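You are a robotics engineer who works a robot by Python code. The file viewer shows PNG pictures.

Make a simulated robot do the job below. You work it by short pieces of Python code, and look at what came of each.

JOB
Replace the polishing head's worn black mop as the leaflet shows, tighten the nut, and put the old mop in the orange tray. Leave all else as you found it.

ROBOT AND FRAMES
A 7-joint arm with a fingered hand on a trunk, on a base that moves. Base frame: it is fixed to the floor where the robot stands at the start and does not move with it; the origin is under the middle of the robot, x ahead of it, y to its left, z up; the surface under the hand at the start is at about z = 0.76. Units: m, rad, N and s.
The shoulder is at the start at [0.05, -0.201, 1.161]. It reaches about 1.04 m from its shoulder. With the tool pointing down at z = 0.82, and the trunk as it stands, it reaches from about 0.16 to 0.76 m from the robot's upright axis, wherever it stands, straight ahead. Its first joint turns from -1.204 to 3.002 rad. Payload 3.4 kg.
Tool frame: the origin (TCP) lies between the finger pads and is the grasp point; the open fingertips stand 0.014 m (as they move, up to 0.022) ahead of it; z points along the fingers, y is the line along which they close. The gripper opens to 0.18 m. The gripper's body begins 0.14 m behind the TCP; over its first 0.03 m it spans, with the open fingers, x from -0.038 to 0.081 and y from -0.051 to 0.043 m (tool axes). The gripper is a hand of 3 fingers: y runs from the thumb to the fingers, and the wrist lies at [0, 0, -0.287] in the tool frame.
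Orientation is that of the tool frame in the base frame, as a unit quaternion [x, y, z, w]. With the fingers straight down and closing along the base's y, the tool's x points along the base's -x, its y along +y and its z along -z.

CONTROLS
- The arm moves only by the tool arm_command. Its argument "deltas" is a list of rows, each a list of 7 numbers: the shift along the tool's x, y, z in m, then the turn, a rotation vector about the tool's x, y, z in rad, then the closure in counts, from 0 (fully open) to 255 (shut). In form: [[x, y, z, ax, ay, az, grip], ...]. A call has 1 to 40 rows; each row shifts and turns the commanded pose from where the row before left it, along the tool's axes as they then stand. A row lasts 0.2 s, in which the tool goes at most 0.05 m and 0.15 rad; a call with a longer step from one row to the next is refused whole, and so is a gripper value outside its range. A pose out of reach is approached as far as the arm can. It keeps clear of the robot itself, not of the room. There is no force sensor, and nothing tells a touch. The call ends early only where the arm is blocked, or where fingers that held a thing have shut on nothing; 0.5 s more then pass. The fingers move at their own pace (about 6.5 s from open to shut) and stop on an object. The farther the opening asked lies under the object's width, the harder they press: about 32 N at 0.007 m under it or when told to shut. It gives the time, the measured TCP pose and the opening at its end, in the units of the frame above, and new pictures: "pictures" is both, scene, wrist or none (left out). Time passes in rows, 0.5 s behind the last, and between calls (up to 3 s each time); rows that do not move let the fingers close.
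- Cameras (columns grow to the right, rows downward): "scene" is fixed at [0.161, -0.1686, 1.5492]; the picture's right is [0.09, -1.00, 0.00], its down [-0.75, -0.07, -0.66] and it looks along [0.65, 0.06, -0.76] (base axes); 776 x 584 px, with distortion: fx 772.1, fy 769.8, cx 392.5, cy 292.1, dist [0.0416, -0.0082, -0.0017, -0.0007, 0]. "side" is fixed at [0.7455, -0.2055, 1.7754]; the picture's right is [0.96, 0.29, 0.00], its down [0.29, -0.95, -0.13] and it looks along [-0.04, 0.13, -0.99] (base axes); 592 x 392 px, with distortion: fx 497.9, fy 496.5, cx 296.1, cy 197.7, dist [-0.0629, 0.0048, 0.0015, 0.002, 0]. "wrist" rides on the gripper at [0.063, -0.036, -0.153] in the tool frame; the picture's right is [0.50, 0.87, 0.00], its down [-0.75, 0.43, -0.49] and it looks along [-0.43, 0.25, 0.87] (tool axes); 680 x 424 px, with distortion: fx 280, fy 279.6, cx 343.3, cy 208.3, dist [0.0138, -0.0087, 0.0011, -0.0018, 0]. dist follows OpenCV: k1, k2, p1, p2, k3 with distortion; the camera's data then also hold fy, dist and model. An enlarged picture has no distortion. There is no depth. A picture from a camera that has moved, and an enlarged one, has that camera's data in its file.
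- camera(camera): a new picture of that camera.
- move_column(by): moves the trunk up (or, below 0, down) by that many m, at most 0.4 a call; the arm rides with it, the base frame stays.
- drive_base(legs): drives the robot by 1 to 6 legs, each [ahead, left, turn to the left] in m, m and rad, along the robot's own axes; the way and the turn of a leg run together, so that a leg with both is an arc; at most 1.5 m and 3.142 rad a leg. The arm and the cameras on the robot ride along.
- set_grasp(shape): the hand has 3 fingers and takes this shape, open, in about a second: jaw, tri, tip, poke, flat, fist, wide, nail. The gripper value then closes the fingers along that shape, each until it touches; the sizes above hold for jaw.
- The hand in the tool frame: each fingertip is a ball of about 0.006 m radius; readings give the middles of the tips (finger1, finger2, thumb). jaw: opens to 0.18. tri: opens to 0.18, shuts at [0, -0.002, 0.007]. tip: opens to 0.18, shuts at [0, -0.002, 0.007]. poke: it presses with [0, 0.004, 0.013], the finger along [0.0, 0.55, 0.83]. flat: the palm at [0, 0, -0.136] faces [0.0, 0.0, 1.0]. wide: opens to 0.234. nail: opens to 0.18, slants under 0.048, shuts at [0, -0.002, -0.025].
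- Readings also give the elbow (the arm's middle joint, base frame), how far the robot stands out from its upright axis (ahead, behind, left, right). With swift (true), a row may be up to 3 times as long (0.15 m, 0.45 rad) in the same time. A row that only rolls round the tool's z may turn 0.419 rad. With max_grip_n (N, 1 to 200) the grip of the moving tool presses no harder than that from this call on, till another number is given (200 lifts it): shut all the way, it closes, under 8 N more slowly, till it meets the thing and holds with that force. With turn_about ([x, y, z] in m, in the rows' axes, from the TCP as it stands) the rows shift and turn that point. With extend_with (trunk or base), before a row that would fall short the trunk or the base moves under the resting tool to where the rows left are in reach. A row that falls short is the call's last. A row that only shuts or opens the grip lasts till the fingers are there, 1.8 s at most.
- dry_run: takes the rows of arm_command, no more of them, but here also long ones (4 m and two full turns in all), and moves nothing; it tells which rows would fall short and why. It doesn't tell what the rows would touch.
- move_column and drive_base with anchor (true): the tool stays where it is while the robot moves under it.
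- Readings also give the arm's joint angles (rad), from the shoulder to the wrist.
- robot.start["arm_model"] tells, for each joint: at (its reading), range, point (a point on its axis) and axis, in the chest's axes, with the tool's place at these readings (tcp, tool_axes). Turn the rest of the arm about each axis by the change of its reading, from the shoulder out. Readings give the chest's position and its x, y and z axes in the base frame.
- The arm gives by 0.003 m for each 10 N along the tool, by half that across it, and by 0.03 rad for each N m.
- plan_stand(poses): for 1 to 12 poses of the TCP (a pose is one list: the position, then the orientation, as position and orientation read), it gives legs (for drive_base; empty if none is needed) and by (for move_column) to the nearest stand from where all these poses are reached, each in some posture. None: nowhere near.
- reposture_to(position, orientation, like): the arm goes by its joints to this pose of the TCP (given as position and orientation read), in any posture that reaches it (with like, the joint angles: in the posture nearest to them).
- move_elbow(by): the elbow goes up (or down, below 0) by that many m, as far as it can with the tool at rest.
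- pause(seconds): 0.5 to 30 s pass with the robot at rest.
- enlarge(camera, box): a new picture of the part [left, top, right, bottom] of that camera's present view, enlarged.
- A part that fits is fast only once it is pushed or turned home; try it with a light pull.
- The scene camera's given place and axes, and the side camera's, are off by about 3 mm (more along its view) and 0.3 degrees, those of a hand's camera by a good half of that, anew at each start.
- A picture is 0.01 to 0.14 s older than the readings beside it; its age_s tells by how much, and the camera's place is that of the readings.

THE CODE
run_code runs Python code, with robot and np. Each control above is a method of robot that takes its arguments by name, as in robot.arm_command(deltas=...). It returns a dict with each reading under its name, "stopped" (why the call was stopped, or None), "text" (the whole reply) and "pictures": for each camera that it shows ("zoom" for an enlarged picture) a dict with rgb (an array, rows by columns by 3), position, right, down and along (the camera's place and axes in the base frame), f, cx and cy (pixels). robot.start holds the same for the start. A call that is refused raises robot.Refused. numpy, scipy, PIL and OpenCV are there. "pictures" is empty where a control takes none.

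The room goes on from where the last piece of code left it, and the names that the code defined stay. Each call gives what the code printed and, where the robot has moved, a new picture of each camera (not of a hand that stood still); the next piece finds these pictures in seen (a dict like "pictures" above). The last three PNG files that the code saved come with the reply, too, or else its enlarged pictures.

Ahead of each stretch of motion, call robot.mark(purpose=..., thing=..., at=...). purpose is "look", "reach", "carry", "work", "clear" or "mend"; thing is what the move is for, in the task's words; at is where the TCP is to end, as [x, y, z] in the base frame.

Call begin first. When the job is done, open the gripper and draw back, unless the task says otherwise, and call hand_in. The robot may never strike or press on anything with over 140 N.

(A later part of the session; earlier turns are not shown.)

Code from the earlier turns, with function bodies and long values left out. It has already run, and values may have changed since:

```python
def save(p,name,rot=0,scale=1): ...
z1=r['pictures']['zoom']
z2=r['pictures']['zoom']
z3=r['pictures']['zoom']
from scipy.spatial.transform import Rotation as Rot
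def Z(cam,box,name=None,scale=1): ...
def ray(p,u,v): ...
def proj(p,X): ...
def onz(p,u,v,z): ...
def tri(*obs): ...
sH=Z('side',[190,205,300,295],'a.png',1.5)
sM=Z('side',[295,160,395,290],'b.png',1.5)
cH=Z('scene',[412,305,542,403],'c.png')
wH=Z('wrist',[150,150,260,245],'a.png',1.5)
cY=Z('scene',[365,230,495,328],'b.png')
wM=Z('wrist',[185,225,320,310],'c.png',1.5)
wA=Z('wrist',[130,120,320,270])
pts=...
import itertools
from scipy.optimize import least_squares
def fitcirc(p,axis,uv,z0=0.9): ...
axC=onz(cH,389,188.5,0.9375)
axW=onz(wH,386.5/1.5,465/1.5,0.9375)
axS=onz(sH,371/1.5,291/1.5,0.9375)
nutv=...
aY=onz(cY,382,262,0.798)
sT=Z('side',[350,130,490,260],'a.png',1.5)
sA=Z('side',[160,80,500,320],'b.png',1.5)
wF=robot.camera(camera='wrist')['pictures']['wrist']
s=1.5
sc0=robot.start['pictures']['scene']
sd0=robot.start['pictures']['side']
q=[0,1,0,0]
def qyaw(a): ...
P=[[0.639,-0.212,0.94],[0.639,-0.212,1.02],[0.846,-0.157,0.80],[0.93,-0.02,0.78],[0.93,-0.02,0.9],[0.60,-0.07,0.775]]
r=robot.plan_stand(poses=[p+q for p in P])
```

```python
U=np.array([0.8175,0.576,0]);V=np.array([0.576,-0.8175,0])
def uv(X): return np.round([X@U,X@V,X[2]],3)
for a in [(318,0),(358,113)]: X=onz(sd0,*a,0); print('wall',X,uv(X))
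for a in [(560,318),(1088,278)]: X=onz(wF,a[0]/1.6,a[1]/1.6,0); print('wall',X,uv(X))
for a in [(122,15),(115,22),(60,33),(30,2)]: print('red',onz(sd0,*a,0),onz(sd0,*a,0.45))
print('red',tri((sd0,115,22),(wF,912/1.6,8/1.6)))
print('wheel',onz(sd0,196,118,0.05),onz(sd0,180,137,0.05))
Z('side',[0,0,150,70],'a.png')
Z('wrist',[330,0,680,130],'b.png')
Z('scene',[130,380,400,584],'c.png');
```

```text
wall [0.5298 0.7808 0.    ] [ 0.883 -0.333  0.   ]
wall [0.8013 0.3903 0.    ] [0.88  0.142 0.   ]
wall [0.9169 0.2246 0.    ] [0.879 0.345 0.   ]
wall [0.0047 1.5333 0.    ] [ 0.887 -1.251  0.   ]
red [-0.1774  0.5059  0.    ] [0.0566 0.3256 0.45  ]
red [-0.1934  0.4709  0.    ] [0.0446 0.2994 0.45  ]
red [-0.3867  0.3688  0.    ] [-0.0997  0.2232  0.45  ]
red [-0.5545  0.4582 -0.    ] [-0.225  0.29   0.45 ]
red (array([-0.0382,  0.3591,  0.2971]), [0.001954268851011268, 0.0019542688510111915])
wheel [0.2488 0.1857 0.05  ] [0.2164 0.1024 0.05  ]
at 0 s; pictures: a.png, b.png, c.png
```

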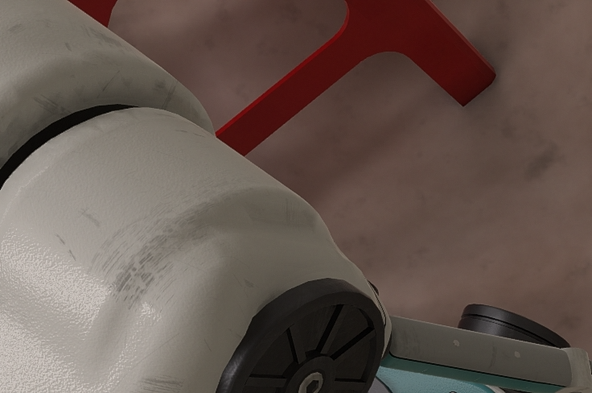

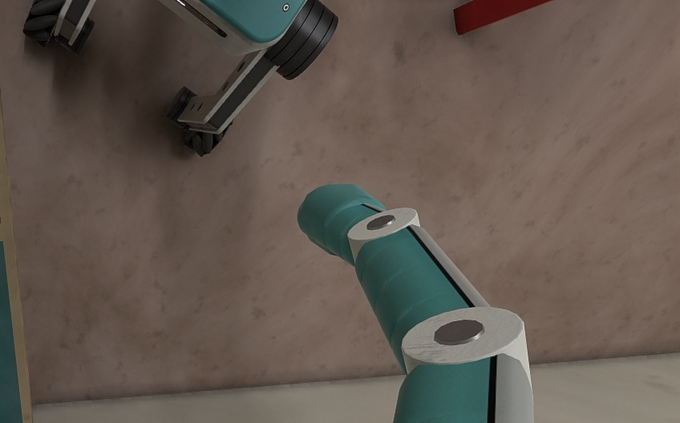

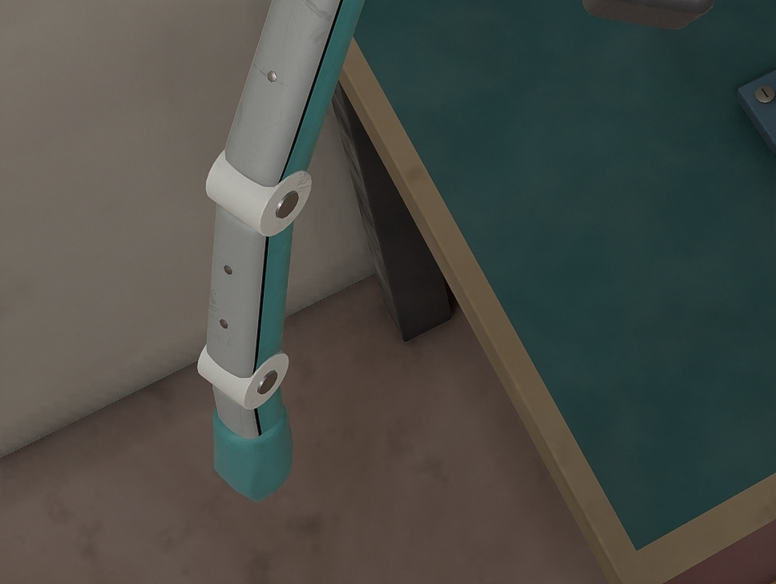

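```python
print(onz(wF,912/1.6,8/1.6,0),onz(wF,908/1.6,1/1.6,0))
def legfor(dx,dy,th):
    Vm=np.array([[np.sin(th)/th,-(1-np.cos(th))/th],[(1-np.cos(th))/th,np.sin(th)/th]])
    return np.linalg.solve(Vm,[dx,dy])
for tgt in [(0.33,0.274,-0.45),(0.345,0.265,-0.42)]:
    al=legfor(*tgt); md=9; mu=0
    for t in np.linspace(0.01,1,100):
        th=tgt[2]*t
        Vm=np.array([[np.sin(th)/th,-(1-np.cos(th))/th],[(1-np.cos(th))/th,np.sin(th)/th]])
        c=Vm@(al*t); R=np.array([[np.cos(th),-np.sin(th)],[np.sin(th),np.cos(th)]])
        q_=R.T@(np.array([-0.177,0.48])-c)
        md=min(md,np.linalg.norm(np.maximum(np.abs(q_)-[0.281,0.254],0)))
        mu=max(mu,(c+R@[0.28,0.254])@U[:2])
    print(tgt,al,md,mu)
# leaflet lean
print('leaflet 6',uv(tri((z2,272,128),(z1,592-297,393-183))[0]),'5',uv(tri((z2,197,52),(z1,592-172,393-214))[0]))
print('leg',uv(onz(sc0,272,497,0)))
am=robot.start['arm_model']
def fk(qj):
    T=np.eye(4); out=[]
    for i in range(7):
        a=np.array(am['axis'][i]);a/=np.linalg.norm(a);p=np.array(am['point'][i])
        out.append((T@np.r_[p,1])[:3])
        M=np.eye(4);M[:3,:3]=Rot.from_rotvec(a*(qj[i]-am['at'][i])).as_matrix();M[:3,3]=p-M[:3,:3]@p
        T=T@M
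    return (T@np.r_[am['tcp'],1])[:3],T[:3,:3]@np.array(am['tool_axes']).T,out
def Ryaw(a): return Rot.from_euler('z',a)*Rot.from_quat([0,1,0,0])
def ik(P,Rm,cp,cR,q0):
    lo,hi=np.array(am['range']).T
    def res(qj):
        p,R,_=fk(qj)
        return np.r_[(cR@p+cp-P)*10,Rot.from_matrix((cR@R)@Rm.T).as_rotvec()*3,0.02*(qj-q0)[:6]]
    s=least_squares(res,np.clip(q0,lo+1e-3,hi-1e-3),bounds=(lo,hi)); return s.x,np.linalg.norm(s.fun[:6]),cR@fk(s.x)[2][3]+cp
Rb=Rot.from_euler('z',-0.42).as_matrix()
cR=Rb@np.array(robot.start['chest axes']).T; cp=Rb@np.array(robot.start['chest position'])+[0.345,0.265,0]
q0=np.array(am['at'])
for P_ in P: print(P_,*ik(np.array(P_),Ryaw(0).as_matrix(),cp,cR,q0))
```

```text
[-0.1681  0.514   0.    ] [-0.1722  0.4953 -0.    ]
(0.33, 0.274, -0.45) [0.2628 0.3436] 0.08095080882568366 0.785617531580201
(0.345, 0.265, -0.42) [0.2843 0.3335] 0.0883234646463909 0.7961779361670464
leaflet 6 [0.706 0.735 0.893] 5 [0.837 0.753 0.867]
leg [0.821 0.387 0.   ]
[0.639, -0.212, 0.94] [ 1.6916  1.2409 -1.4205  1.8874 -1.5122  1.7285  1.8026] 0.0001256367464230103 [ 0.3057 -0.3259  1.1695]
[0.639, -0.212, 1.02] [ 1.8028  1.1951 -1.3465  1.825  -1.4322  1.8916  1.8088] 8.433127431836494e-05 [ 0.3209 -0.3247  1.191 ]
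[0.846, -0.157, 0.8] [ 1.5259  0.6833 -1.5255  1.3214 -1.6695  1.4967  1.7902] 0.00010871724503975213 [ 0.5079 -0.2676  1.1166]
[0.93, -0.02, 0.78] [ 1.522   0.3215 -1.5603  1.0894 -1.6807  1.4718  1.9236] 0.00022238352491606433 [ 0.6105 -0.1743  1.1058]
[0.93, -0.02, 0.9] [ 1.6797  0.3332 -1.5091  1.1218 -1.5927  1.6313  1.9392] 0.00021639439734364758 [ 0.6115 -0.1797  1.1664]
[0.6, -0.07, 0.775] [ 1.4363  1.1104 -1.5952  2.2044 -1.7967  1.444   2.2607] 0.00023839831689958732 [ 0.3512 -0.3207  1.1143]
at 0 s; pictures: none, as the robot has not moved
```

```python
robot.mark(purpose='reach',thing="polishing head's nut",at=[0.703,0.0,1.097])
r=robot.drive_base(legs=[[0.2843,0.3335,-0.42]]); print(r['text'])
print({k:(v if k!='rgb' else v.shape) for k,v in r['pictures']['scene'].items()})
last=r
```

```text
clock: 3.2
position: [0.7045, 0.0013, 1.096]
orientation: [0.207, 0.978, 0.001, -0.001]
opening: 0.18
shape: jaw
fingertips: [[0.0829, 0.0485, 0.0065], [-0.0829, 0.048, 0.007], [-0.0007, -0.0955, 0.0067]]
joint angles: [1.915, 0.663, -1.276, 1.826, -1.257, 1.943, 2.822]
elbow: [0.5077, -0.2596, 1.25]
trunk travel left (down, up): [-0.269, 0.273]
robot x, y, heading: [0.3423, 0.2647, -0.422]
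stands out: [0.547, 0.271, 0.265, 0.496]
chest position: [0.375, 0.2469, 1.1612]
chest axes: [[0.9095, -0.4022, -0.1052], [0.4048, 0.9144, 0.0037], [0.0947, -0.0459, 0.9944]]
{'position': array([ 0.161 , -0.1686,  1.5492]), 'right': array([ 0.0875, -0.9962,  0.    ]), 'down': array([-0.7524, -0.0661, -0.6554]), 'along': array([ 0.6529,  0.0574, -0.7553]), 'f': 772.1, 'cx': 392.5, 'cy': 292.1, 'fy': 769.8, 'dist': array([ 0.0416, -0.0082, -0.0017, -0.0007,  0.    ]), 'model': 'radial', 'age_s': 0.116, 'rgb': (584, 776, 3)}
at 3 s; pictures: scene, wrist, side
```

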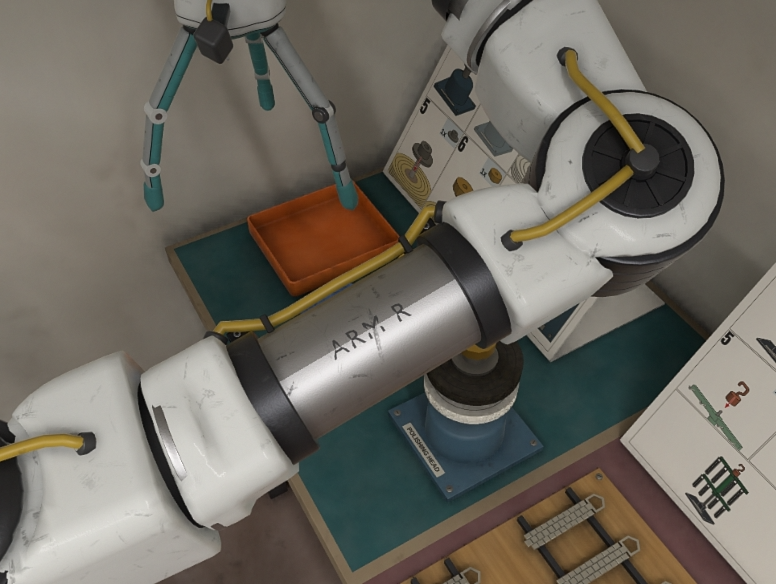

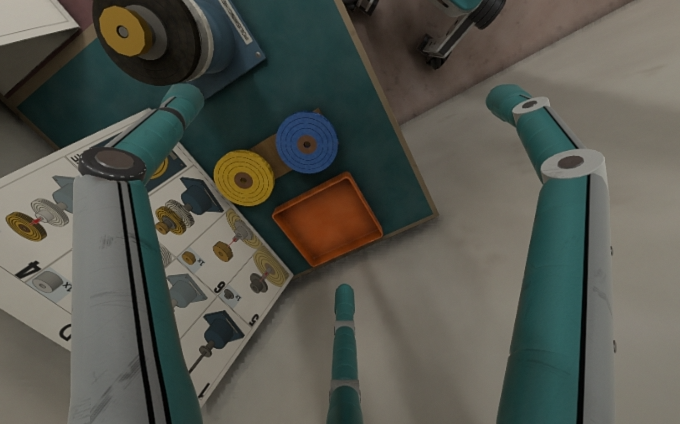

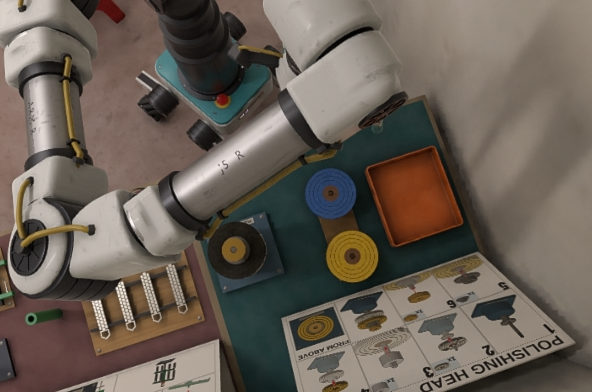

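```python
w2N=Z('wrist',[75,0,195,75],'a.png',1.5)
w2Y=Z('wrist',[200,105,350,215],'b.png',1.5)
c2F=Z('scene',[120,20,380,220],'c.png')
print(proj(w2N,[0.6386,-0.2118,0.9375])*1.5, proj(w2Y,[[0.8463,-0.157,0.798],[0.7702,-0.0505,0.798]])*1.5)
def pose(r): return np.array(r['position']),Rot.from_quat(r['orientation'])
p_,R_=pose(last); print(last['orientation'],last['position'])
print(proj(c2F,p_+R_.apply(last['fingertips'])))
```

```text
[[400.9166 281.7594]] [[323.5366 435.6389]
 [685.2192 226.5623]]
[0.207, 0.978, 0.001, -0.001] [0.7045, 0.0013, 1.096]
[[122.8027 520.7651]
 [441.7444 237.0033]
 [677.1191 514.3841]]
at 3 s; pictures: a.png, b.png, c.png
```

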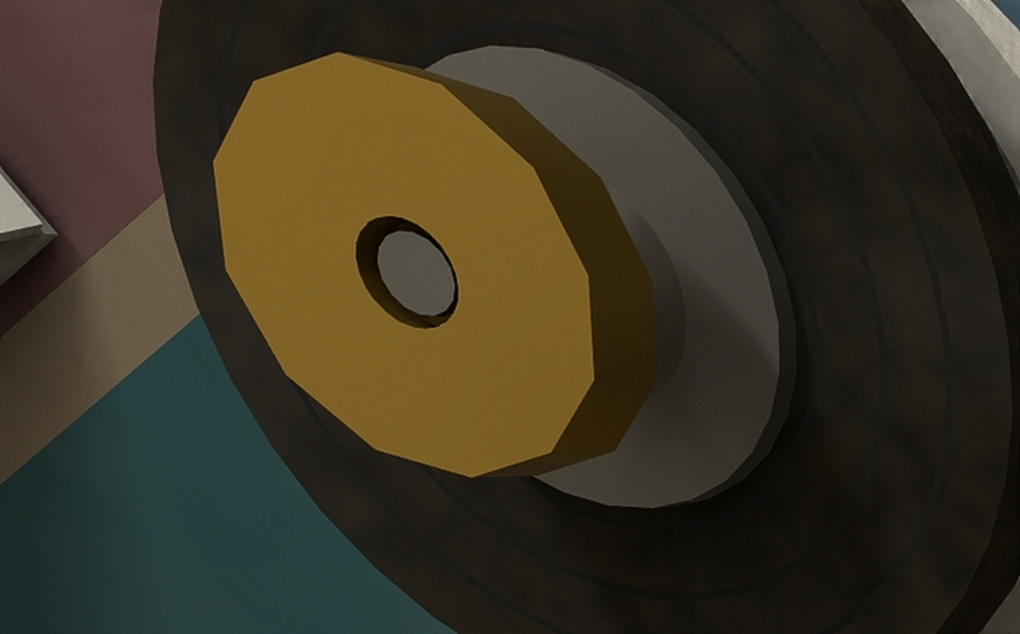

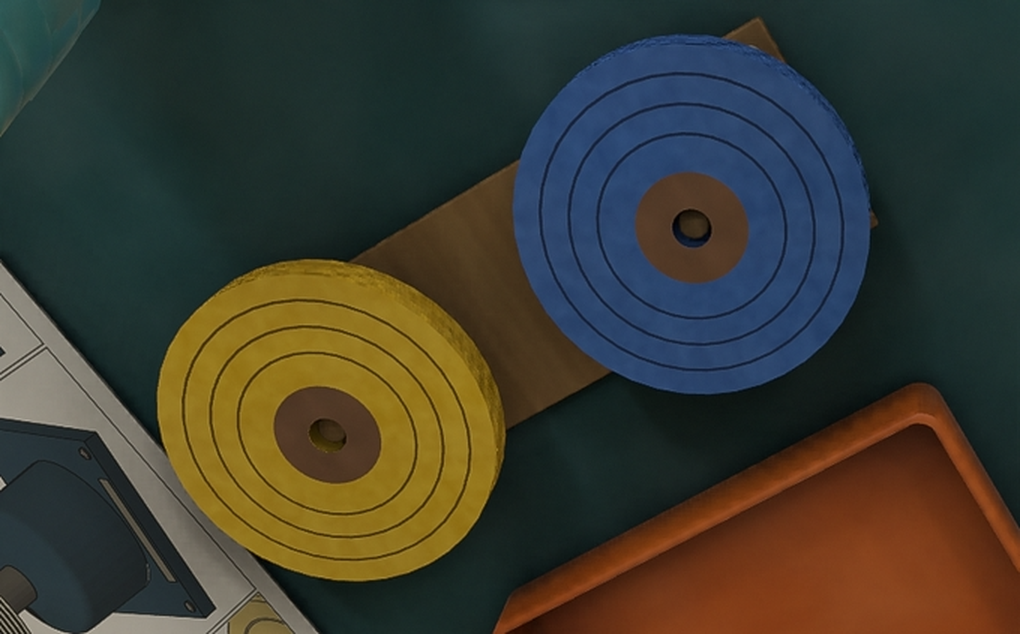

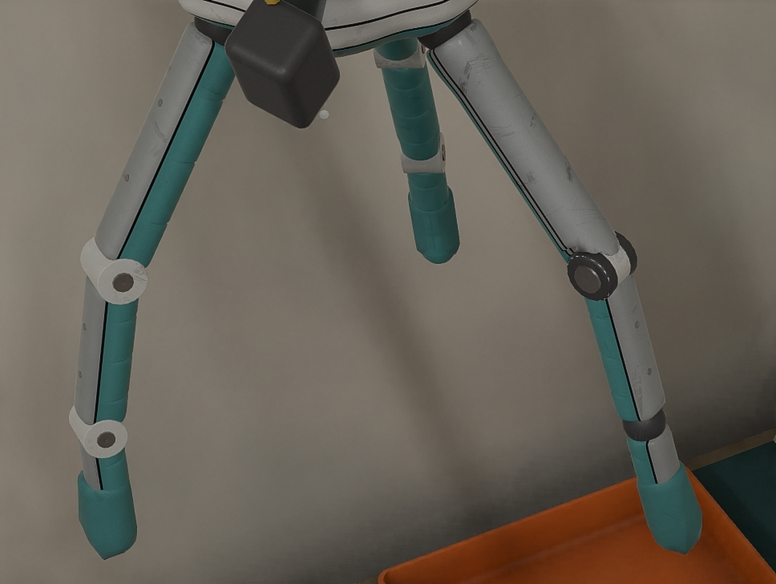

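```python
OBS=[] # (cam, pic, name, u, v)
def add(cam,p,name,u,v,s=1.0): OBS.append((cam,{k:x for k,x in p.items() if k!='rgb'},name,(u+0.5)/s-0.5,(v+0.5)/s-0.5))
for k,o in pts.items():
    for (p,u,v) in o:
        cam='side' if p['position'][2]>1.7 else 'scene' if p['position'][2]>1.5 else 'wrist'
        add(cam,p,k,u,v)
add('wrist',w2N,'nut',407.5,272,1.5); add('wrist',w2Y,'yel',327.5,435,1.5); add('wrist',w2Y,'blue',691.5,228,1.5)
CE={c:np.zeros(6) for c in('scene','side','wrist')}
def corr(cam,p,e=None):
    e=CE[cam] if e is None else e
    A=np.array([p['right'],p['down'],p['along']]).T
    B=A@Rot.from_rotvec(e[3:]).as_matrix()
    q=dict(p); q['position']=np.array(p['position'])+A@e[:3]; q['right'],q['down'],q['along']=B.T
    return q
def BA(verbose=True):
    names=sorted({o[2] for o in OBS})
    X0=np.concatenate([tri(*[(o[1],o[3],o[4]) for o in OBS if o[2]==n])[0] for n in names])
    sg=np.r_[[.003,.003,.005]+[.005]*3,[.003,.003,.005]+[.005]*3,[.0017,.0017,.003]+[.003]*3]/1.5
    def res(x):
        E=dict(scene=x[:6],side=x[6:12],wrist=x[12:18]); out=[x[:18]/sg]
        for cam,p,n,u,v in OBS:
            o,d=ray(corr(cam,p,E[cam]),u,v); i=names.index(n); w=x[18+3*i:21+3*i]-o
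            sig=0.0002 if cam!='wrist' else np.hypot(0.0002,0.001*np.linalg.norm(w))
            out.append((w-d*(w@d))/sig)
        return np.concatenate(out)
    s=least_squares(res,np.r_[np.zeros(18),X0],x_scale=1e-3)
    CE.update(scene=s.x[:6],side=s.x[6:12],wrist=s.x[12:18])
    sd=np.sqrt(np.diag(np.linalg.inv(s.jac.T@s.jac)))
    PT={n:s.x[18+3*i:21+3*i] for i,n in enumerate(names)}
    if verbose:
        for i,n in enumerate(names): print(n,PT[n],sd[18+3*i:21+3*i])
        print(CE,'max res',np.abs(s.fun).max())
    return PT
PT=BA()
def yawof(R): 
    x=R.apply([-1,0,0]); return np.arctan2(x[1],x[0])
def G(op): return float(np.clip(255*(1-op/0.18),0,255))
def rows_from(p0,R0,seq):
    rows=[]
    for p,R,g in seq:
        rows.append([*map(float,R0.inv().apply(np.array(p)-p0)),*map(float,(R0.inv()*R).as_rotvec()),float(g)]); p0,R0=np.array(p),R
    return rows
from scipy.special import comb
def bez(ctrl,t):
    ctrl=np.array(ctrl,float);n=len(ctrl)-1
    return sum(comb(n,i)*(1-t)**(n-i)*t**i*ctrl[i] for i in range(n+1))
def ss(t): return t*t*(3-2*t)
def path(p0,R0,ctrl,dyaw,g,n):
    y0=yawof(R0); tilt=(R0*Ryaw(y0).inv()).as_rotvec(); seq=[]
    for i in range(1,n+1):
        t=ss(i/n); seq.append((bez([p0]+list(ctrl),t),Rot.from_rotvec(tilt*(1-t))*Ryaw(y0+dyaw*t),g))
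    return seq
p0,R0=pose(last)
N=PT['nut']
seq=path(p0,R0,[[N[0],N[1],1.07],[N[0],N[1],0.975]],np.radians(-39.7)-yawof(R0),G(0.06),20)
print(robot.dry_run(deltas=rows_from(p0,R0,seq))['text'])
```

```text
blue [ 0.77   -0.0486  0.8005] [0.001  0.0012 0.0024]
nut [ 0.6381 -0.21    0.9391] [0.0009 0.0009 0.0017]
s1 [ 0.6506 -0.1302  0.7678] [0.001  0.0011 0.0022]
s2 [ 0.5584 -0.1953  0.7684] [0.0011 0.0011 0.0022]
s3 [ 0.6247 -0.2888  0.7681] [0.001  0.001  0.0023]
yel [ 0.8457 -0.1551  0.7995] [0.001  0.0011 0.0023]
{'scene': array([-0.0008,  0.    ,  0.002 ,  0.0009, -0.0004, -0.0022]), 'side': array([ 0.    , -0.0004,  0.0001,  0.0038,  0.001 ,  0.0011]), 'wrist': array([-0.0001,  0.0004,  0.0001,  0.0003,  0.0006, -0.0011])} max res 1.1484170425545737
every row is in reach
fingertips at the last pose, as now bent (base frame): [[0.603, -0.118, 0.969], [0.731, -0.224, 0.97], [0.575, -0.282, 0.97]]
at 3 s; pictures: scene, wrist, side
```

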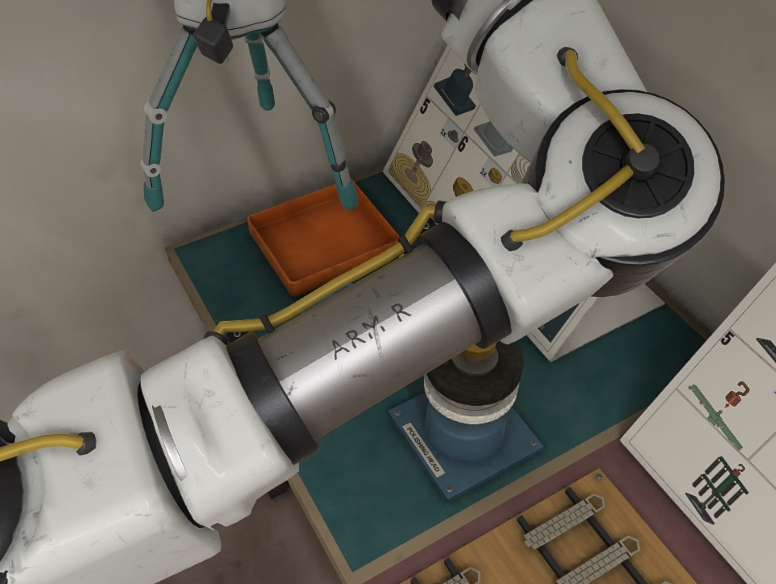

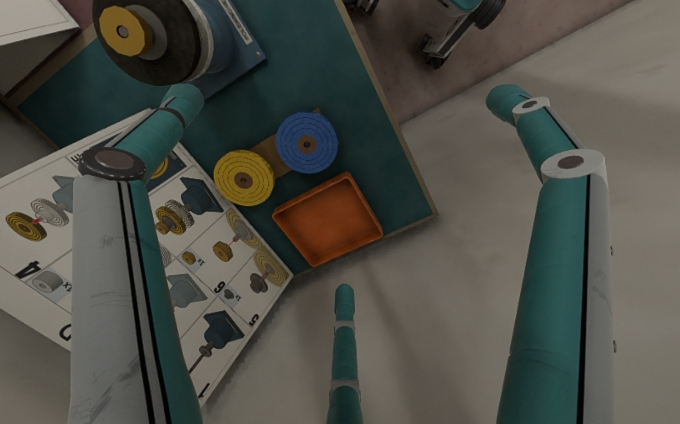

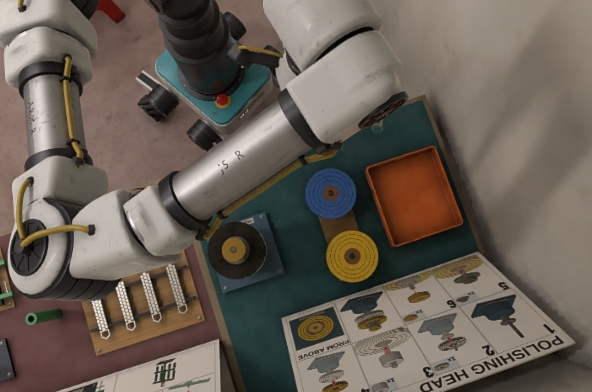

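```python
LOG=[]
def show(r):
    p,R=pose(r); y=yawof(R)
    print('t',r['clock'],'stop',r['stopped'],'p',p,'yaw %.1f'%np.degrees(y),'tilt',(R*Ryaw(y).inv()).as_rotvec()[:2],'open',r['opening'])
    print('  tips',r['fingertips'],'\n  q',r['joint angles'],'elbow',r['elbow'],'base',r['robot x, y, heading'],'chest',r['chest position'])
def run(seq,frm=None,**kw):
    global last
    p0,R0=pose(last) if frm is None else frm
    r=robot.arm_command(deltas=rows_from(p0,R0,seq),**kw); last=r; LOG.append((seq[-1],r)); show(r)
    print('  err',pose(r)[0]-seq[-1][0])
    return r
robot.mark(purpose='reach',thing='nut',at=[float(N[0]),float(N[1]),0.945])
r=run(seq); print(r['text'])
```

```text
t 8.4 stop None p [ 0.6369 -0.2091  0.9758] yaw -39.5 tilt [-0.0044 -0.0005] open 0.0599
  tips [[0.0314, 0.0179, 0.0069], [-0.0319, 0.0179, 0.0067], [0.0, -0.0371, 0.0079]] 
  q [2.044, 1.229, -1.733, 1.899, -1.403, 1.71, 2.515] elbow [0.3027, -0.3214, 1.2127] base [0.3422, 0.2645, -0.422] chest [0.374, 0.2441, 1.1623]
  err [-0.0012  0.0009  0.0008]
clock: 8.4
position: [0.6369, -0.2091, 0.9758]
orientation: [0.338, 0.941, -0.002, 0.001]
opening: 0.0599
shape: jaw
fingertips: [[0.0314, 0.0179, 0.0069], [-0.0319, 0.0179, 0.0067], [0.0, -0.0371, 0.0079]]
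joint angles: [2.044, 1.229, -1.733, 1.899, -1.403, 1.71, 2.515]
elbow: [0.3027, -0.3214, 1.2127]
joints allow a turn about the tool's z of: [0.524, -5.411]
trunk travel left (down, up): [-0.269, 0.273]
robot x, y, heading: [0.3422, 0.2645, -0.422]
stands out: [0.549, 0.272, 0.265, 0.634]
chest position: [0.374, 0.2441, 1.1623]
chest axes: [[0.9096, -0.4021, -0.1047], [0.4049, 0.9144, 0.0055], [0.0935, -0.0474, 0.9945]]
at 8 s; pictures: scene, wrist, side
```

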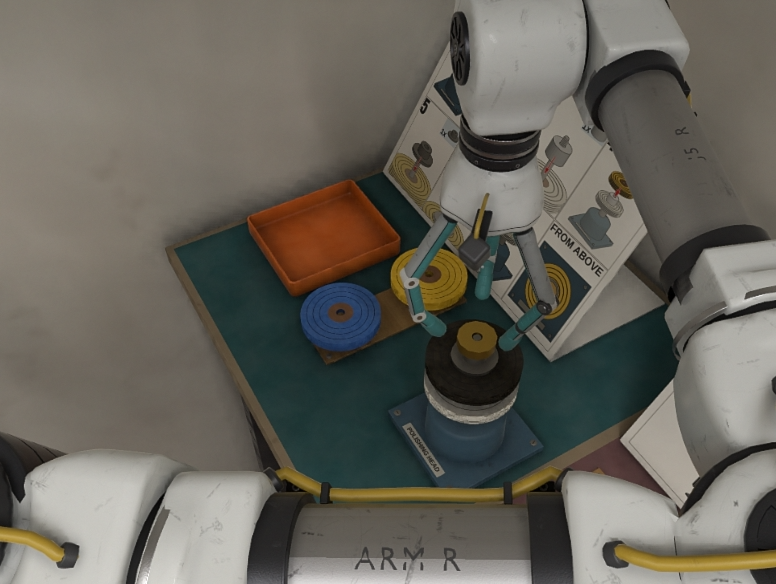

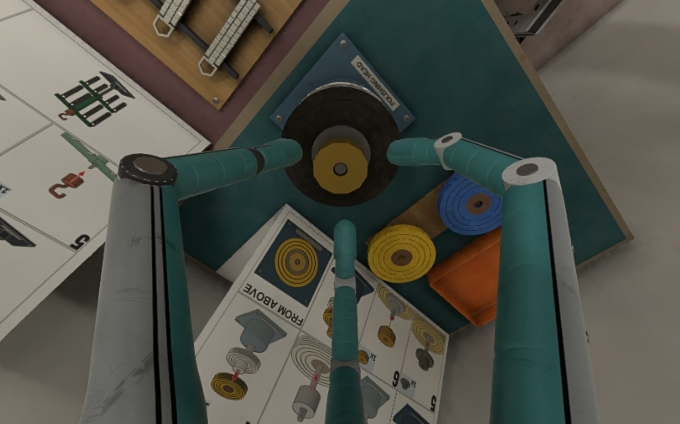

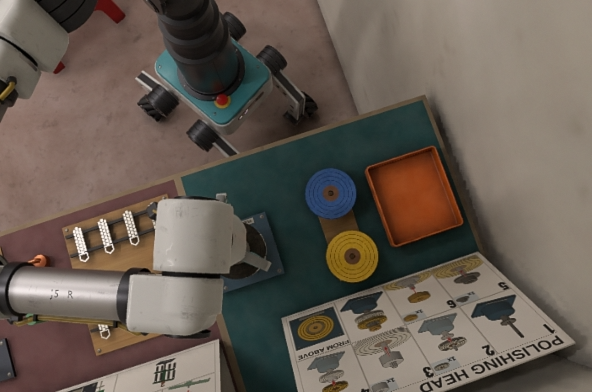

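```python
w3N=Z('wrist',[275,125,415,235],'a.png',1.5)
c3=Z('scene',[400,255,560,375],'b.png')
w3L=Z('wrist',[170,290,350,424],'c.png',1.5)
print(proj(corr('wrist',w3N),PT['nut'])*1.5)
p_,R_=pose(last)
print(proj(corr('scene',c3),p_+R_.apply(last['fingertips'])))
print(proj(corr('wrist',w3N),p_+R_.apply(last['fingertips']))*1.5)
```

```text
[[485.4601 248.6781]]
[[209.2419 348.5872]
 [416.8622 175.2513]
 [527.2894 416.8942]]
[[788.2076 175.6999]
 [485.8487 615.3882]
 [179.8949 170.0442]]
at 8 s; pictures: a.png, b.png, c.png
```

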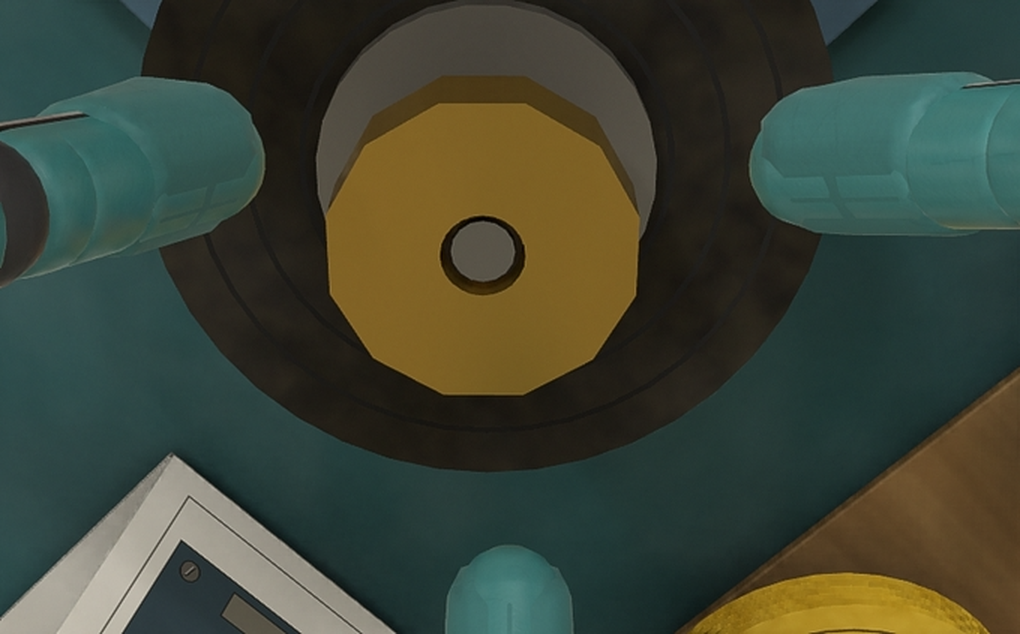

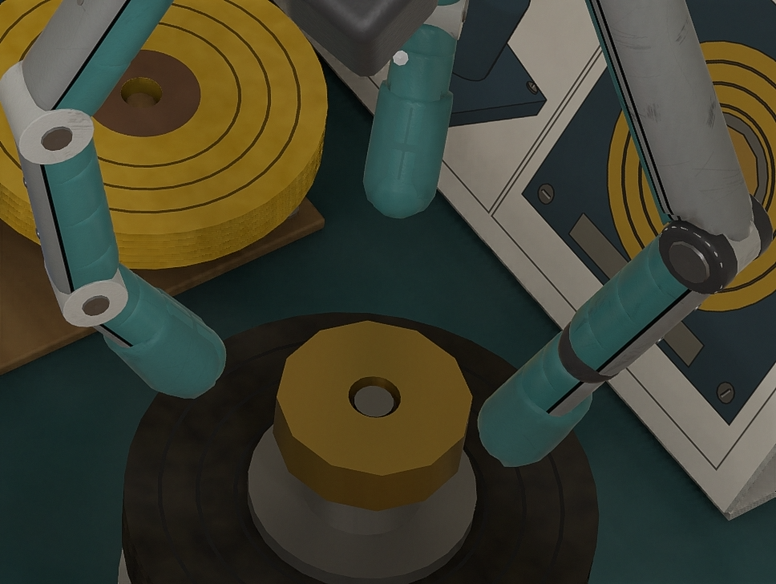

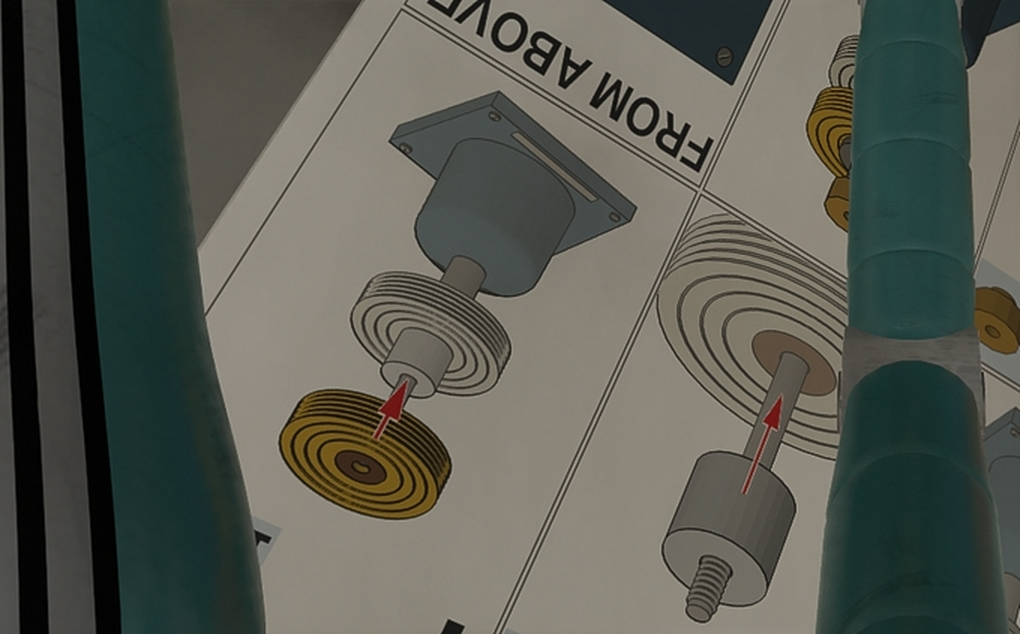

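```python
FIX=[]
def addfix(cam,p,X,u,v,s=1.0,sig=0.0005): FIX.append((cam,{k:x for k,x in p.items() if k!='rgb'},np.array(X),(u+0.5)/s-0.5,(v+0.5)/s-0.5,sig))
T=p_+R_.apply(last['fingertips'])
for X,a,b in zip(T,[(188,361),(400,182),(514,430)],[(814,165),(509.5,606),(200,160)]):
    addfix('scene',c3,X,*a); addfix('wrist',w3N,X,*b,1.5)
add('wrist',w3N,'nut',482.5,255,1.5)
def BA(verbose=True):
    names=sorted({o[2] for o in OBS})
    X0=np.concatenate([tri(*[(o[1],o[3],o[4]) for o in OBS if o[2]==n])[0] for n in names])
    sg=np.r_[np.r_[[.003,.003,.005]+[.005]*3,[.003,.003,.005]+[.005]*3,[.0017,.0017,.003]+[.003]*3]/1.2,[.002,.002,.001]]
    def res(x):
        E=dict(scene=x[:6],side=x[6:12],wrist=x[12:18]); out=[x[:21]/sg]
        for cam,p,n,u,v in OBS:
            o,d=ray(corr(cam,p,E[cam]),u,v); i=names.index(n)
            if cam=='wrist' and p['position'][0]<0.4: o=o+x[18:21]
            w=x[21+3*i:24+3*i]-o
            sig=0.0002 if cam!='wrist' else np.hypot(0.0002,0.001*np.linalg.norm(w))
            out.append((w-d*(w@d))/sig)
        for cam,p,X,u,v,sig in FIX:
            o,d=ray(corr(cam,p,E[cam]),u,v); w=X-o; out.append((w-d*(w@d))/sig)
        return np.concatenate(out)
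    s=least_squares(res,np.r_[np.zeros(21),X0],x_scale=1e-3)
    CE.update(scene=s.x[:6],side=s.x[6:12],wrist=s.x[12:18])
    sd=np.sqrt(np.diag(np.linalg.inv(s.jac.T@s.jac)))
    PT={n:s.x[21+3*i:24+3*i] for i,n in enumerate(names)}
    if verbose:
        for i,n in enumerate(names): print(n,PT[n],sd[21+3*i:24+3*i])
        print(CE,s.x[18:21],'max res',np.abs(s.fun).max())
    return PT
PT=BA()
w3Y=Z('wrist',[360,170,520,290],'a.png',1.5)
w3B=Z('wrist',[265,25,425,135],'b.png',1.5)
cB=Z('scene',[240,170,420,370],'c.png')
```

```text
blue [ 0.771  -0.0523  0.8026] [0.001  0.0006 0.0018]
nut [ 0.6391 -0.2131  0.9412] [0.0007 0.0003 0.0011]
s1 [ 0.6517 -0.1339  0.7703] [0.0008 0.0005 0.0016]
s2 [ 0.5597 -0.1987  0.7711] [0.0008 0.0005 0.0017]
s3 [ 0.6258 -0.292   0.7709] [0.0009 0.0005 0.0017]
yel [ 0.8465 -0.1587  0.802 ] [0.0011 0.0005 0.0016]
{'scene': array([ 0.0012, -0.0013,  0.0031,  0.0016,  0.0014, -0.0027]), 'side': array([-0.0003,  0.0011, -0.0008,  0.0018,  0.0012,  0.002 ]), 'wrist': array([-0.0018,  0.0017, -0.0004,  0.0002, -0.0037, -0.0023])} [-0.001  -0.0004 -0.0002] max res 1.7256827860672226
at 8 s; pictures: a.png, b.png, c.png
```

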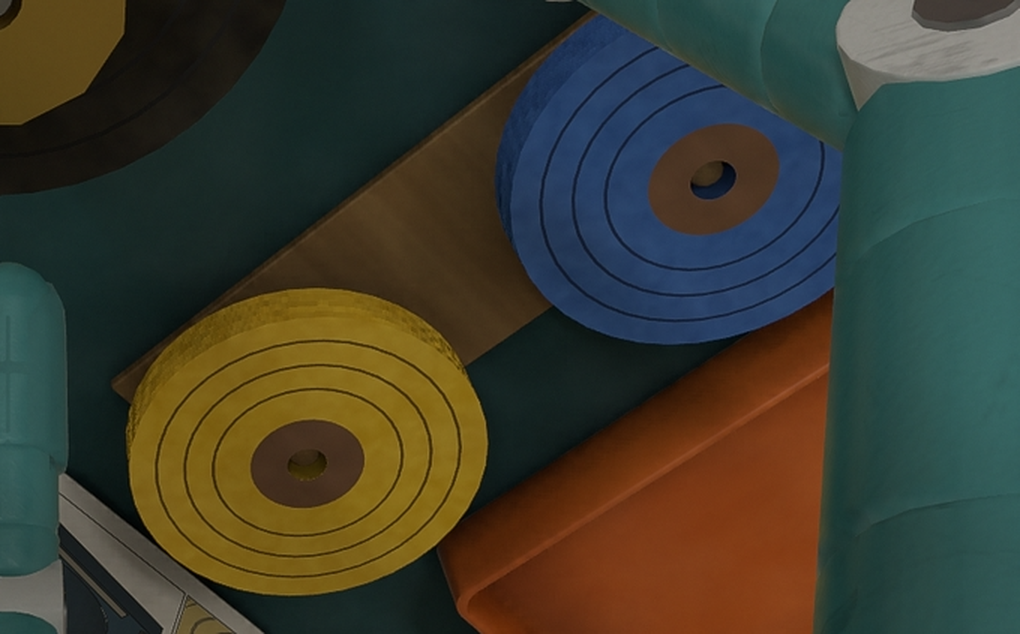

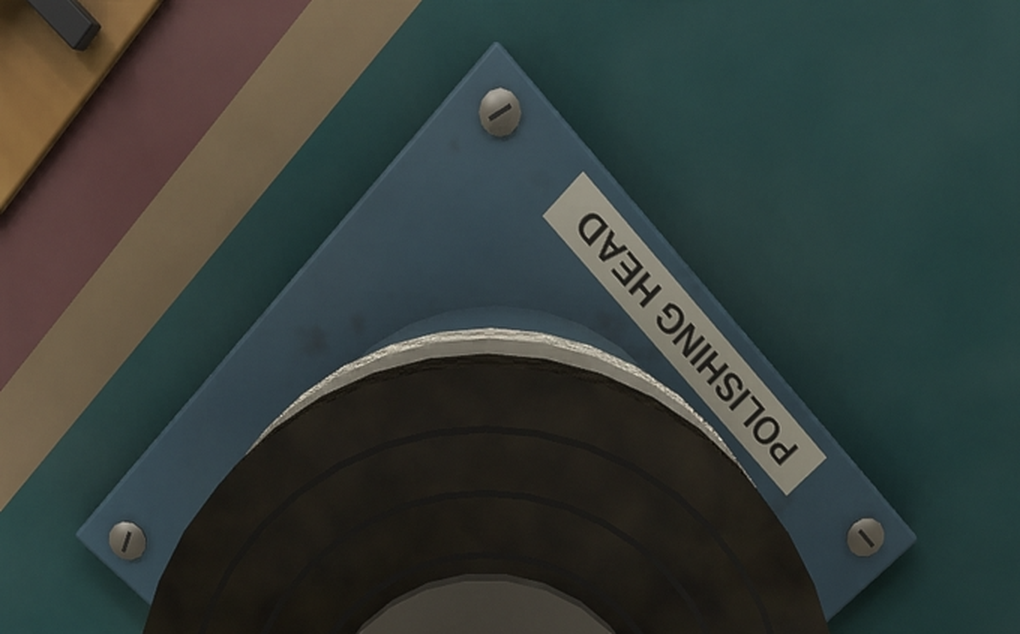

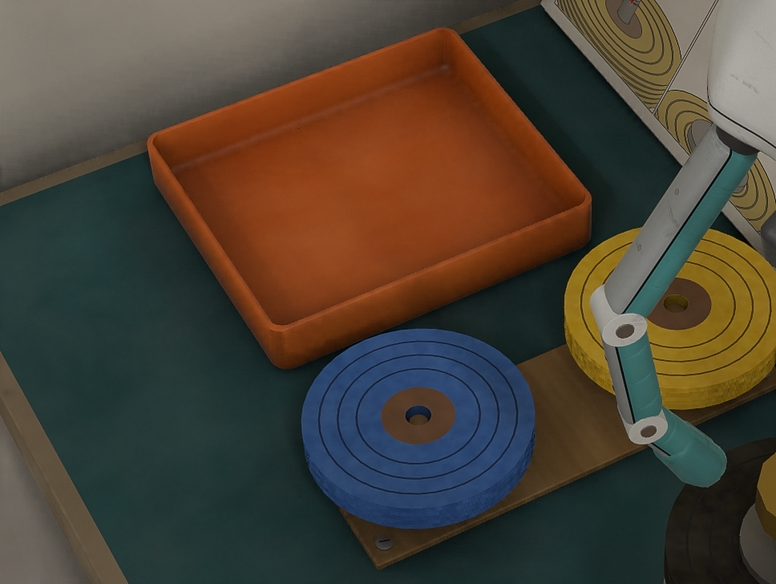

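```python
add('wrist',w3Y,'yel',307,464.5,1.5); add('wrist',w3Y,'blue',713,179.5,1.5); add('scene',cB,'blue',418,415.5)
add('wrist',w3B,'s2',500,112,1.5); add('wrist',w3B,'s1',866,538,1.5); add('wrist',w3B,'s3',126,541,1.5)
PT=BA(); N=PT['nut']
p0,R0=pose(last)
seq=path(p0,R0,[[N[0],N[1],0.965],[N[0],N[1],N[2]+0.001]],np.radians(-66)-yawof(R0),G(0.05),7)
r=run(seq)
w4=Z('wrist',[275,135,415,235],'a.png',1.5)
c4=Z('scene',[412,290,542,388],'b.png')
print(proj(corr('wrist',w4),PT['nut'])*1.5)
```

```text
blue [ 0.7708 -0.0522  0.8025] [0.0009 0.0005 0.0013]
nut [ 0.6389 -0.2131  0.9413] [0.0006 0.0003 0.001 ]
s1 [ 0.6514 -0.1338  0.7705] [0.0008 0.0004 0.0014]
s2 [ 0.5594 -0.1987  0.7713] [0.0007 0.0004 0.0015]
s3 [ 0.6255 -0.2921  0.7711] [0.0008 0.0004 0.0015]
yel [ 0.8463 -0.1588  0.8023] [0.001  0.0005 0.0013]
{'scene': array([ 0.0009, -0.0014,  0.0022,  0.0015,  0.0016, -0.0026]), 'side': array([ 0.0003,  0.0011, -0.0012,  0.0019,  0.0005,  0.0021]), 'wrist': array([-0.0017,  0.0017, -0.0004,  0.0004, -0.0038, -0.0019])} [-0.0012 -0.0004 -0.0001] max res 1.7994310365163722
t 10.3 stop None p [ 0.6373 -0.2112  0.9429] yaw -66.2 tilt [0.0028 0.0006] open 0.0507
  tips [[0.0274, 0.0158, 0.0068], [-0.0279, 0.0161, 0.007], [-0.0003, -0.0312, 0.0071]] 
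  q [1.983, 1.243, -1.749, 1.904, -1.443, 1.648, 2.965] elbow [0.3019, -0.3234, 1.2035] base [0.3422, 0.2645, -0.422] chest [0.3739, 0.2441, 1.1623]
  err [-0.0016  0.0019  0.0006]
[[512.1628 343.1359]]
at 10 s; pictures: scene, wrist, side, a.png, b.png
```

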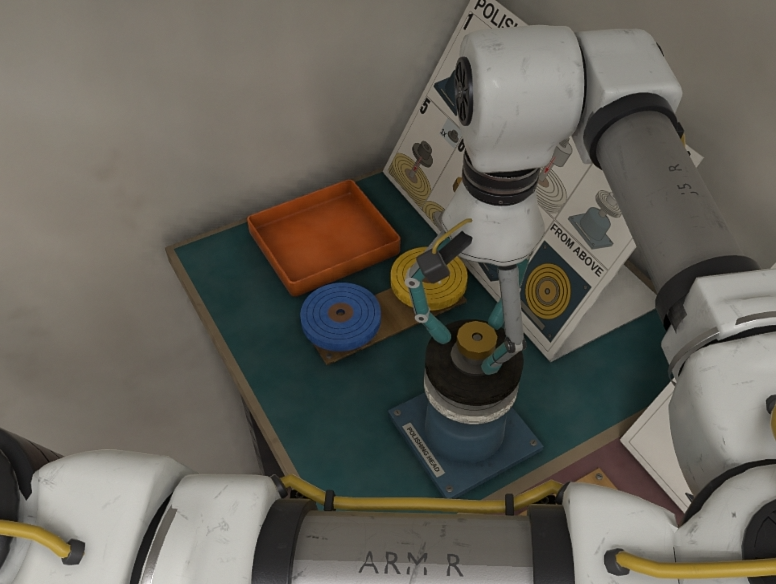

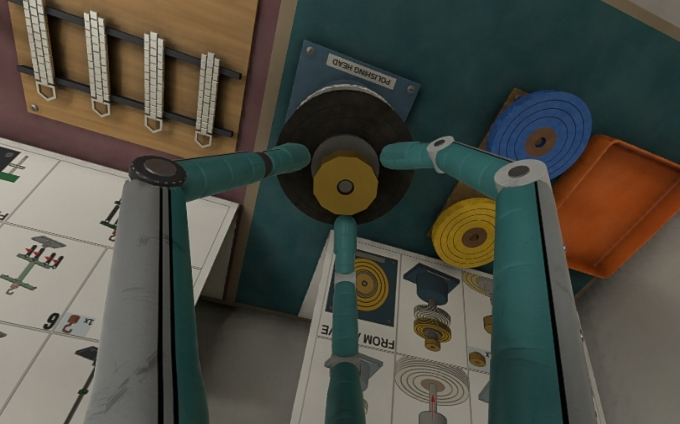

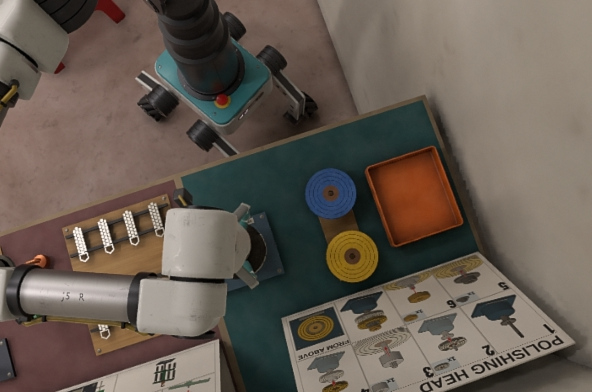

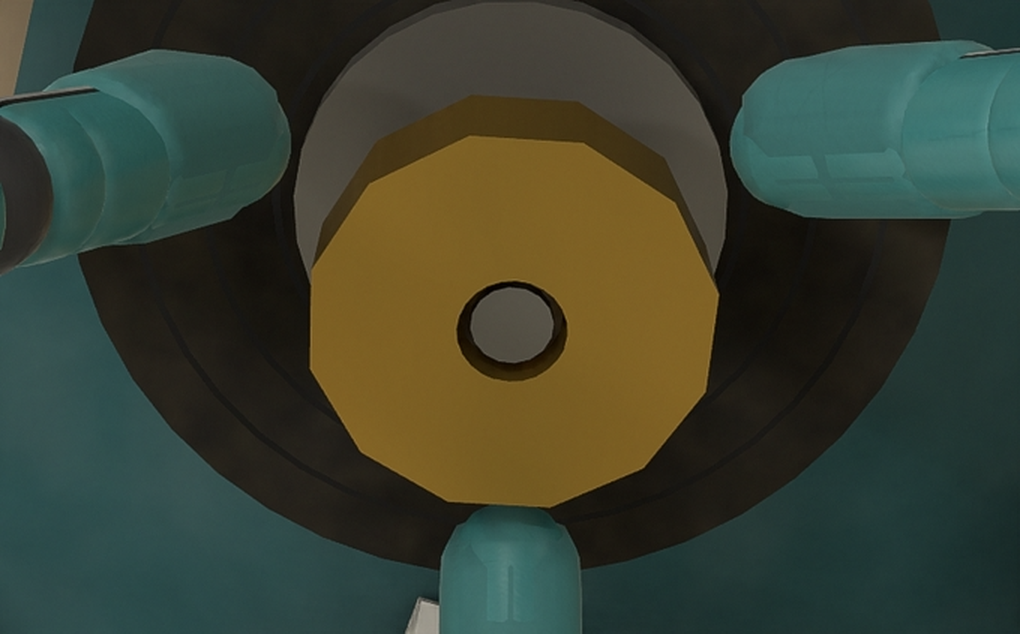

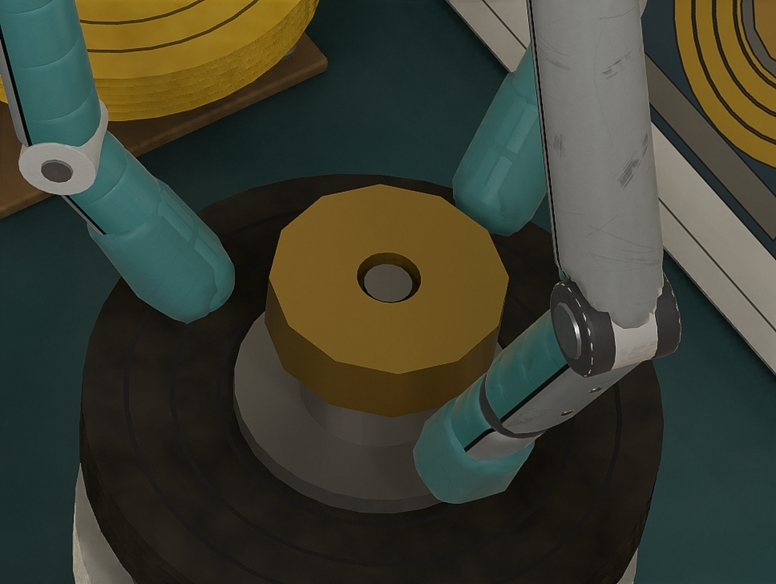

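```python
def fitring(cam,p,uvs,R,s=1.0,X0=None):
    q=corr(cam,p); uvs=[((u+.5)/s-.5,(v+.5)/s-.5) for u,v in uvs]
    def res(x): return [np.linalg.norm(onz(q,u,v,x[2])[:2]-x[:2])-R for u,v in uvs]
    so=least_squares(res,N if X0 is None else X0,x_scale=1e-3); return so.x,np.abs(so.fun).max()
v4=[(470,136),(584,142),(676,202),(718,295),(707,391),(644,468),(551,507),(448,501),(361,453),(310,369),(311,271),(370,183)]
v3=[(438,103),(526,103),(600,147),(639,219),(636,296),(593,360),(523,395),(443,394),(373,358),(330,292),(327,216),(365,146)]
print(fitring('wrist',w4,v4,0.02,1.5),fitring('wrist',w3N,v3,0.02,1.5),fitring('scene',cH,nutv,0.02))
p_,R_=pose(last)
print('nut in tool',R_.inv().apply(fitring('wrist',w4,v4,0.02,1.5)[0]-p_))
T=p_+R_.apply(last['fingertips'])
print(proj(corr('scene',c4),T)); print(proj(corr('wrist',w4),T)*1.5)
print(R_.inv().apply(w4['position']-p_),R_.inv().apply([w4['right'],w4['down'],w4['along']]))
print(last['text'])
```

```text
(array([ 0.6374, -0.212 ,  0.9427]), np.float64(9.808996728606981e-05)) (array([ 0.6387, -0.2131,  0.9422]), np.float64(0.00011961034138744872)) (array([ 0.6362, -0.2129,  0.9451]), np.float64(0.0002647562197892195))
nut in tool [-0.0008 -0.0002  0.0002]
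[[187.4349 274.6631]
 [487.7773 192.9892]
 [449.2387 448.8727]]
[[807.7571 145.229 ]
 [516.1571 570.553 ]
 [232.9875 148.2613]]
[ 0.0636 -0.0361 -0.1534] [[ 0.5001  0.866   0.0004]
 [-0.7543  0.4358 -0.4909]
 [-0.4253  0.2452  0.8713]]
clock: 10.3
position: [0.6373, -0.2112, 0.9429]
orientation: [0.546, 0.838, 0.001, -0.001]
opening: 0.0507
shape: jaw
fingertips: [[0.0274, 0.0158, 0.0068], [-0.0279, 0.0161, 0.007], [-0.0003, -0.0312, 0.0071]]
joint angles: [1.983, 1.243, -1.749, 1.904, -1.443, 1.648, 2.965]
elbow: [0.3019, -0.3234, 1.2035]
joints allow a turn about the tool's z of: [0.0, -5.934]
trunk travel left (down, up): [-0.269, 0.273]
robot x, y, heading: [0.3422, 0.2645, -0.422]
stands out: [0.55, 0.272, 0.265, 0.636]
chest position: [0.3739, 0.2441, 1.1623]
chest axes: [[0.9096, -0.4021, -0.1045], [0.4049, 0.9144, 0.0055], [0.0934, -0.0473, 0.9945]]
at 10 s; pictures: none, as the robot has not moved
```

```python
def raw(rows,**kw):
    global last
    r=robot.arm_command(deltas=[[float(x) for x in w] for w in rows],**kw); last=r; LOG.append((None,r)); show(r); return r
robot.mark(purpose='work',thing='nut',at=[0.6378,-0.212,0.9435])
gN=G(0.030)
r=raw([[-0.0005,-0.0003,-0.0003,0,0,0,gN],[0,0,0,0,0,0,gN],[0,0,0,0,0,0,gN],[0,0,0,0,0,0,gN]])
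w5=Z('wrist',[275,135,415,235],'a.png',1.5)
if r['opening']<0.042:
    r=raw([[0,0,0,0,0,-a,gN] for a in (0.05,0.1,0.15,0.2,0.25,0.2)])
w6=Z('wrist',[275,135,415,235],'b.png',1.5)
c6=Z('scene',[412,290,542,388],'c.png')
```

```text
t 11.9 stop None p [ 0.6377 -0.2121  0.9432] yaw -66.3 tilt [0.0039 0.0023] open 0.0367
  tips [[0.0201, 0.0116, 0.0075], [-0.0197, 0.0118, 0.0066], [-0.0004, -0.0209, 0.0056]] 
  q [1.981, 1.243, -1.749, 1.902, -1.443, 1.648, 2.964] elbow [0.3019, -0.3234, 1.2035] base [0.3422, 0.2645, -0.422] chest [0.374, 0.2438, 1.1623]
t 13.6 stop None p [ 0.6394 -0.2136  0.9426] yaw -11.7 tilt [0.0022 0.0018] open 0.0364
  tips [[0.0195, 0.0112, 0.0055], [-0.0196, 0.0115, 0.0068], [-0.0004, -0.0209, 0.0056]] 
  q [1.948, 1.244, -1.71, 1.901, -1.452, 1.658, 2.014] elbow [0.3037, -0.3216, 1.2012] base [0.3422, 0.2645, -0.422] chest [0.3743, 0.2451, 1.1628]
at 14 s; pictures: scene, wrist, side, a.png, b.png, c.png
```

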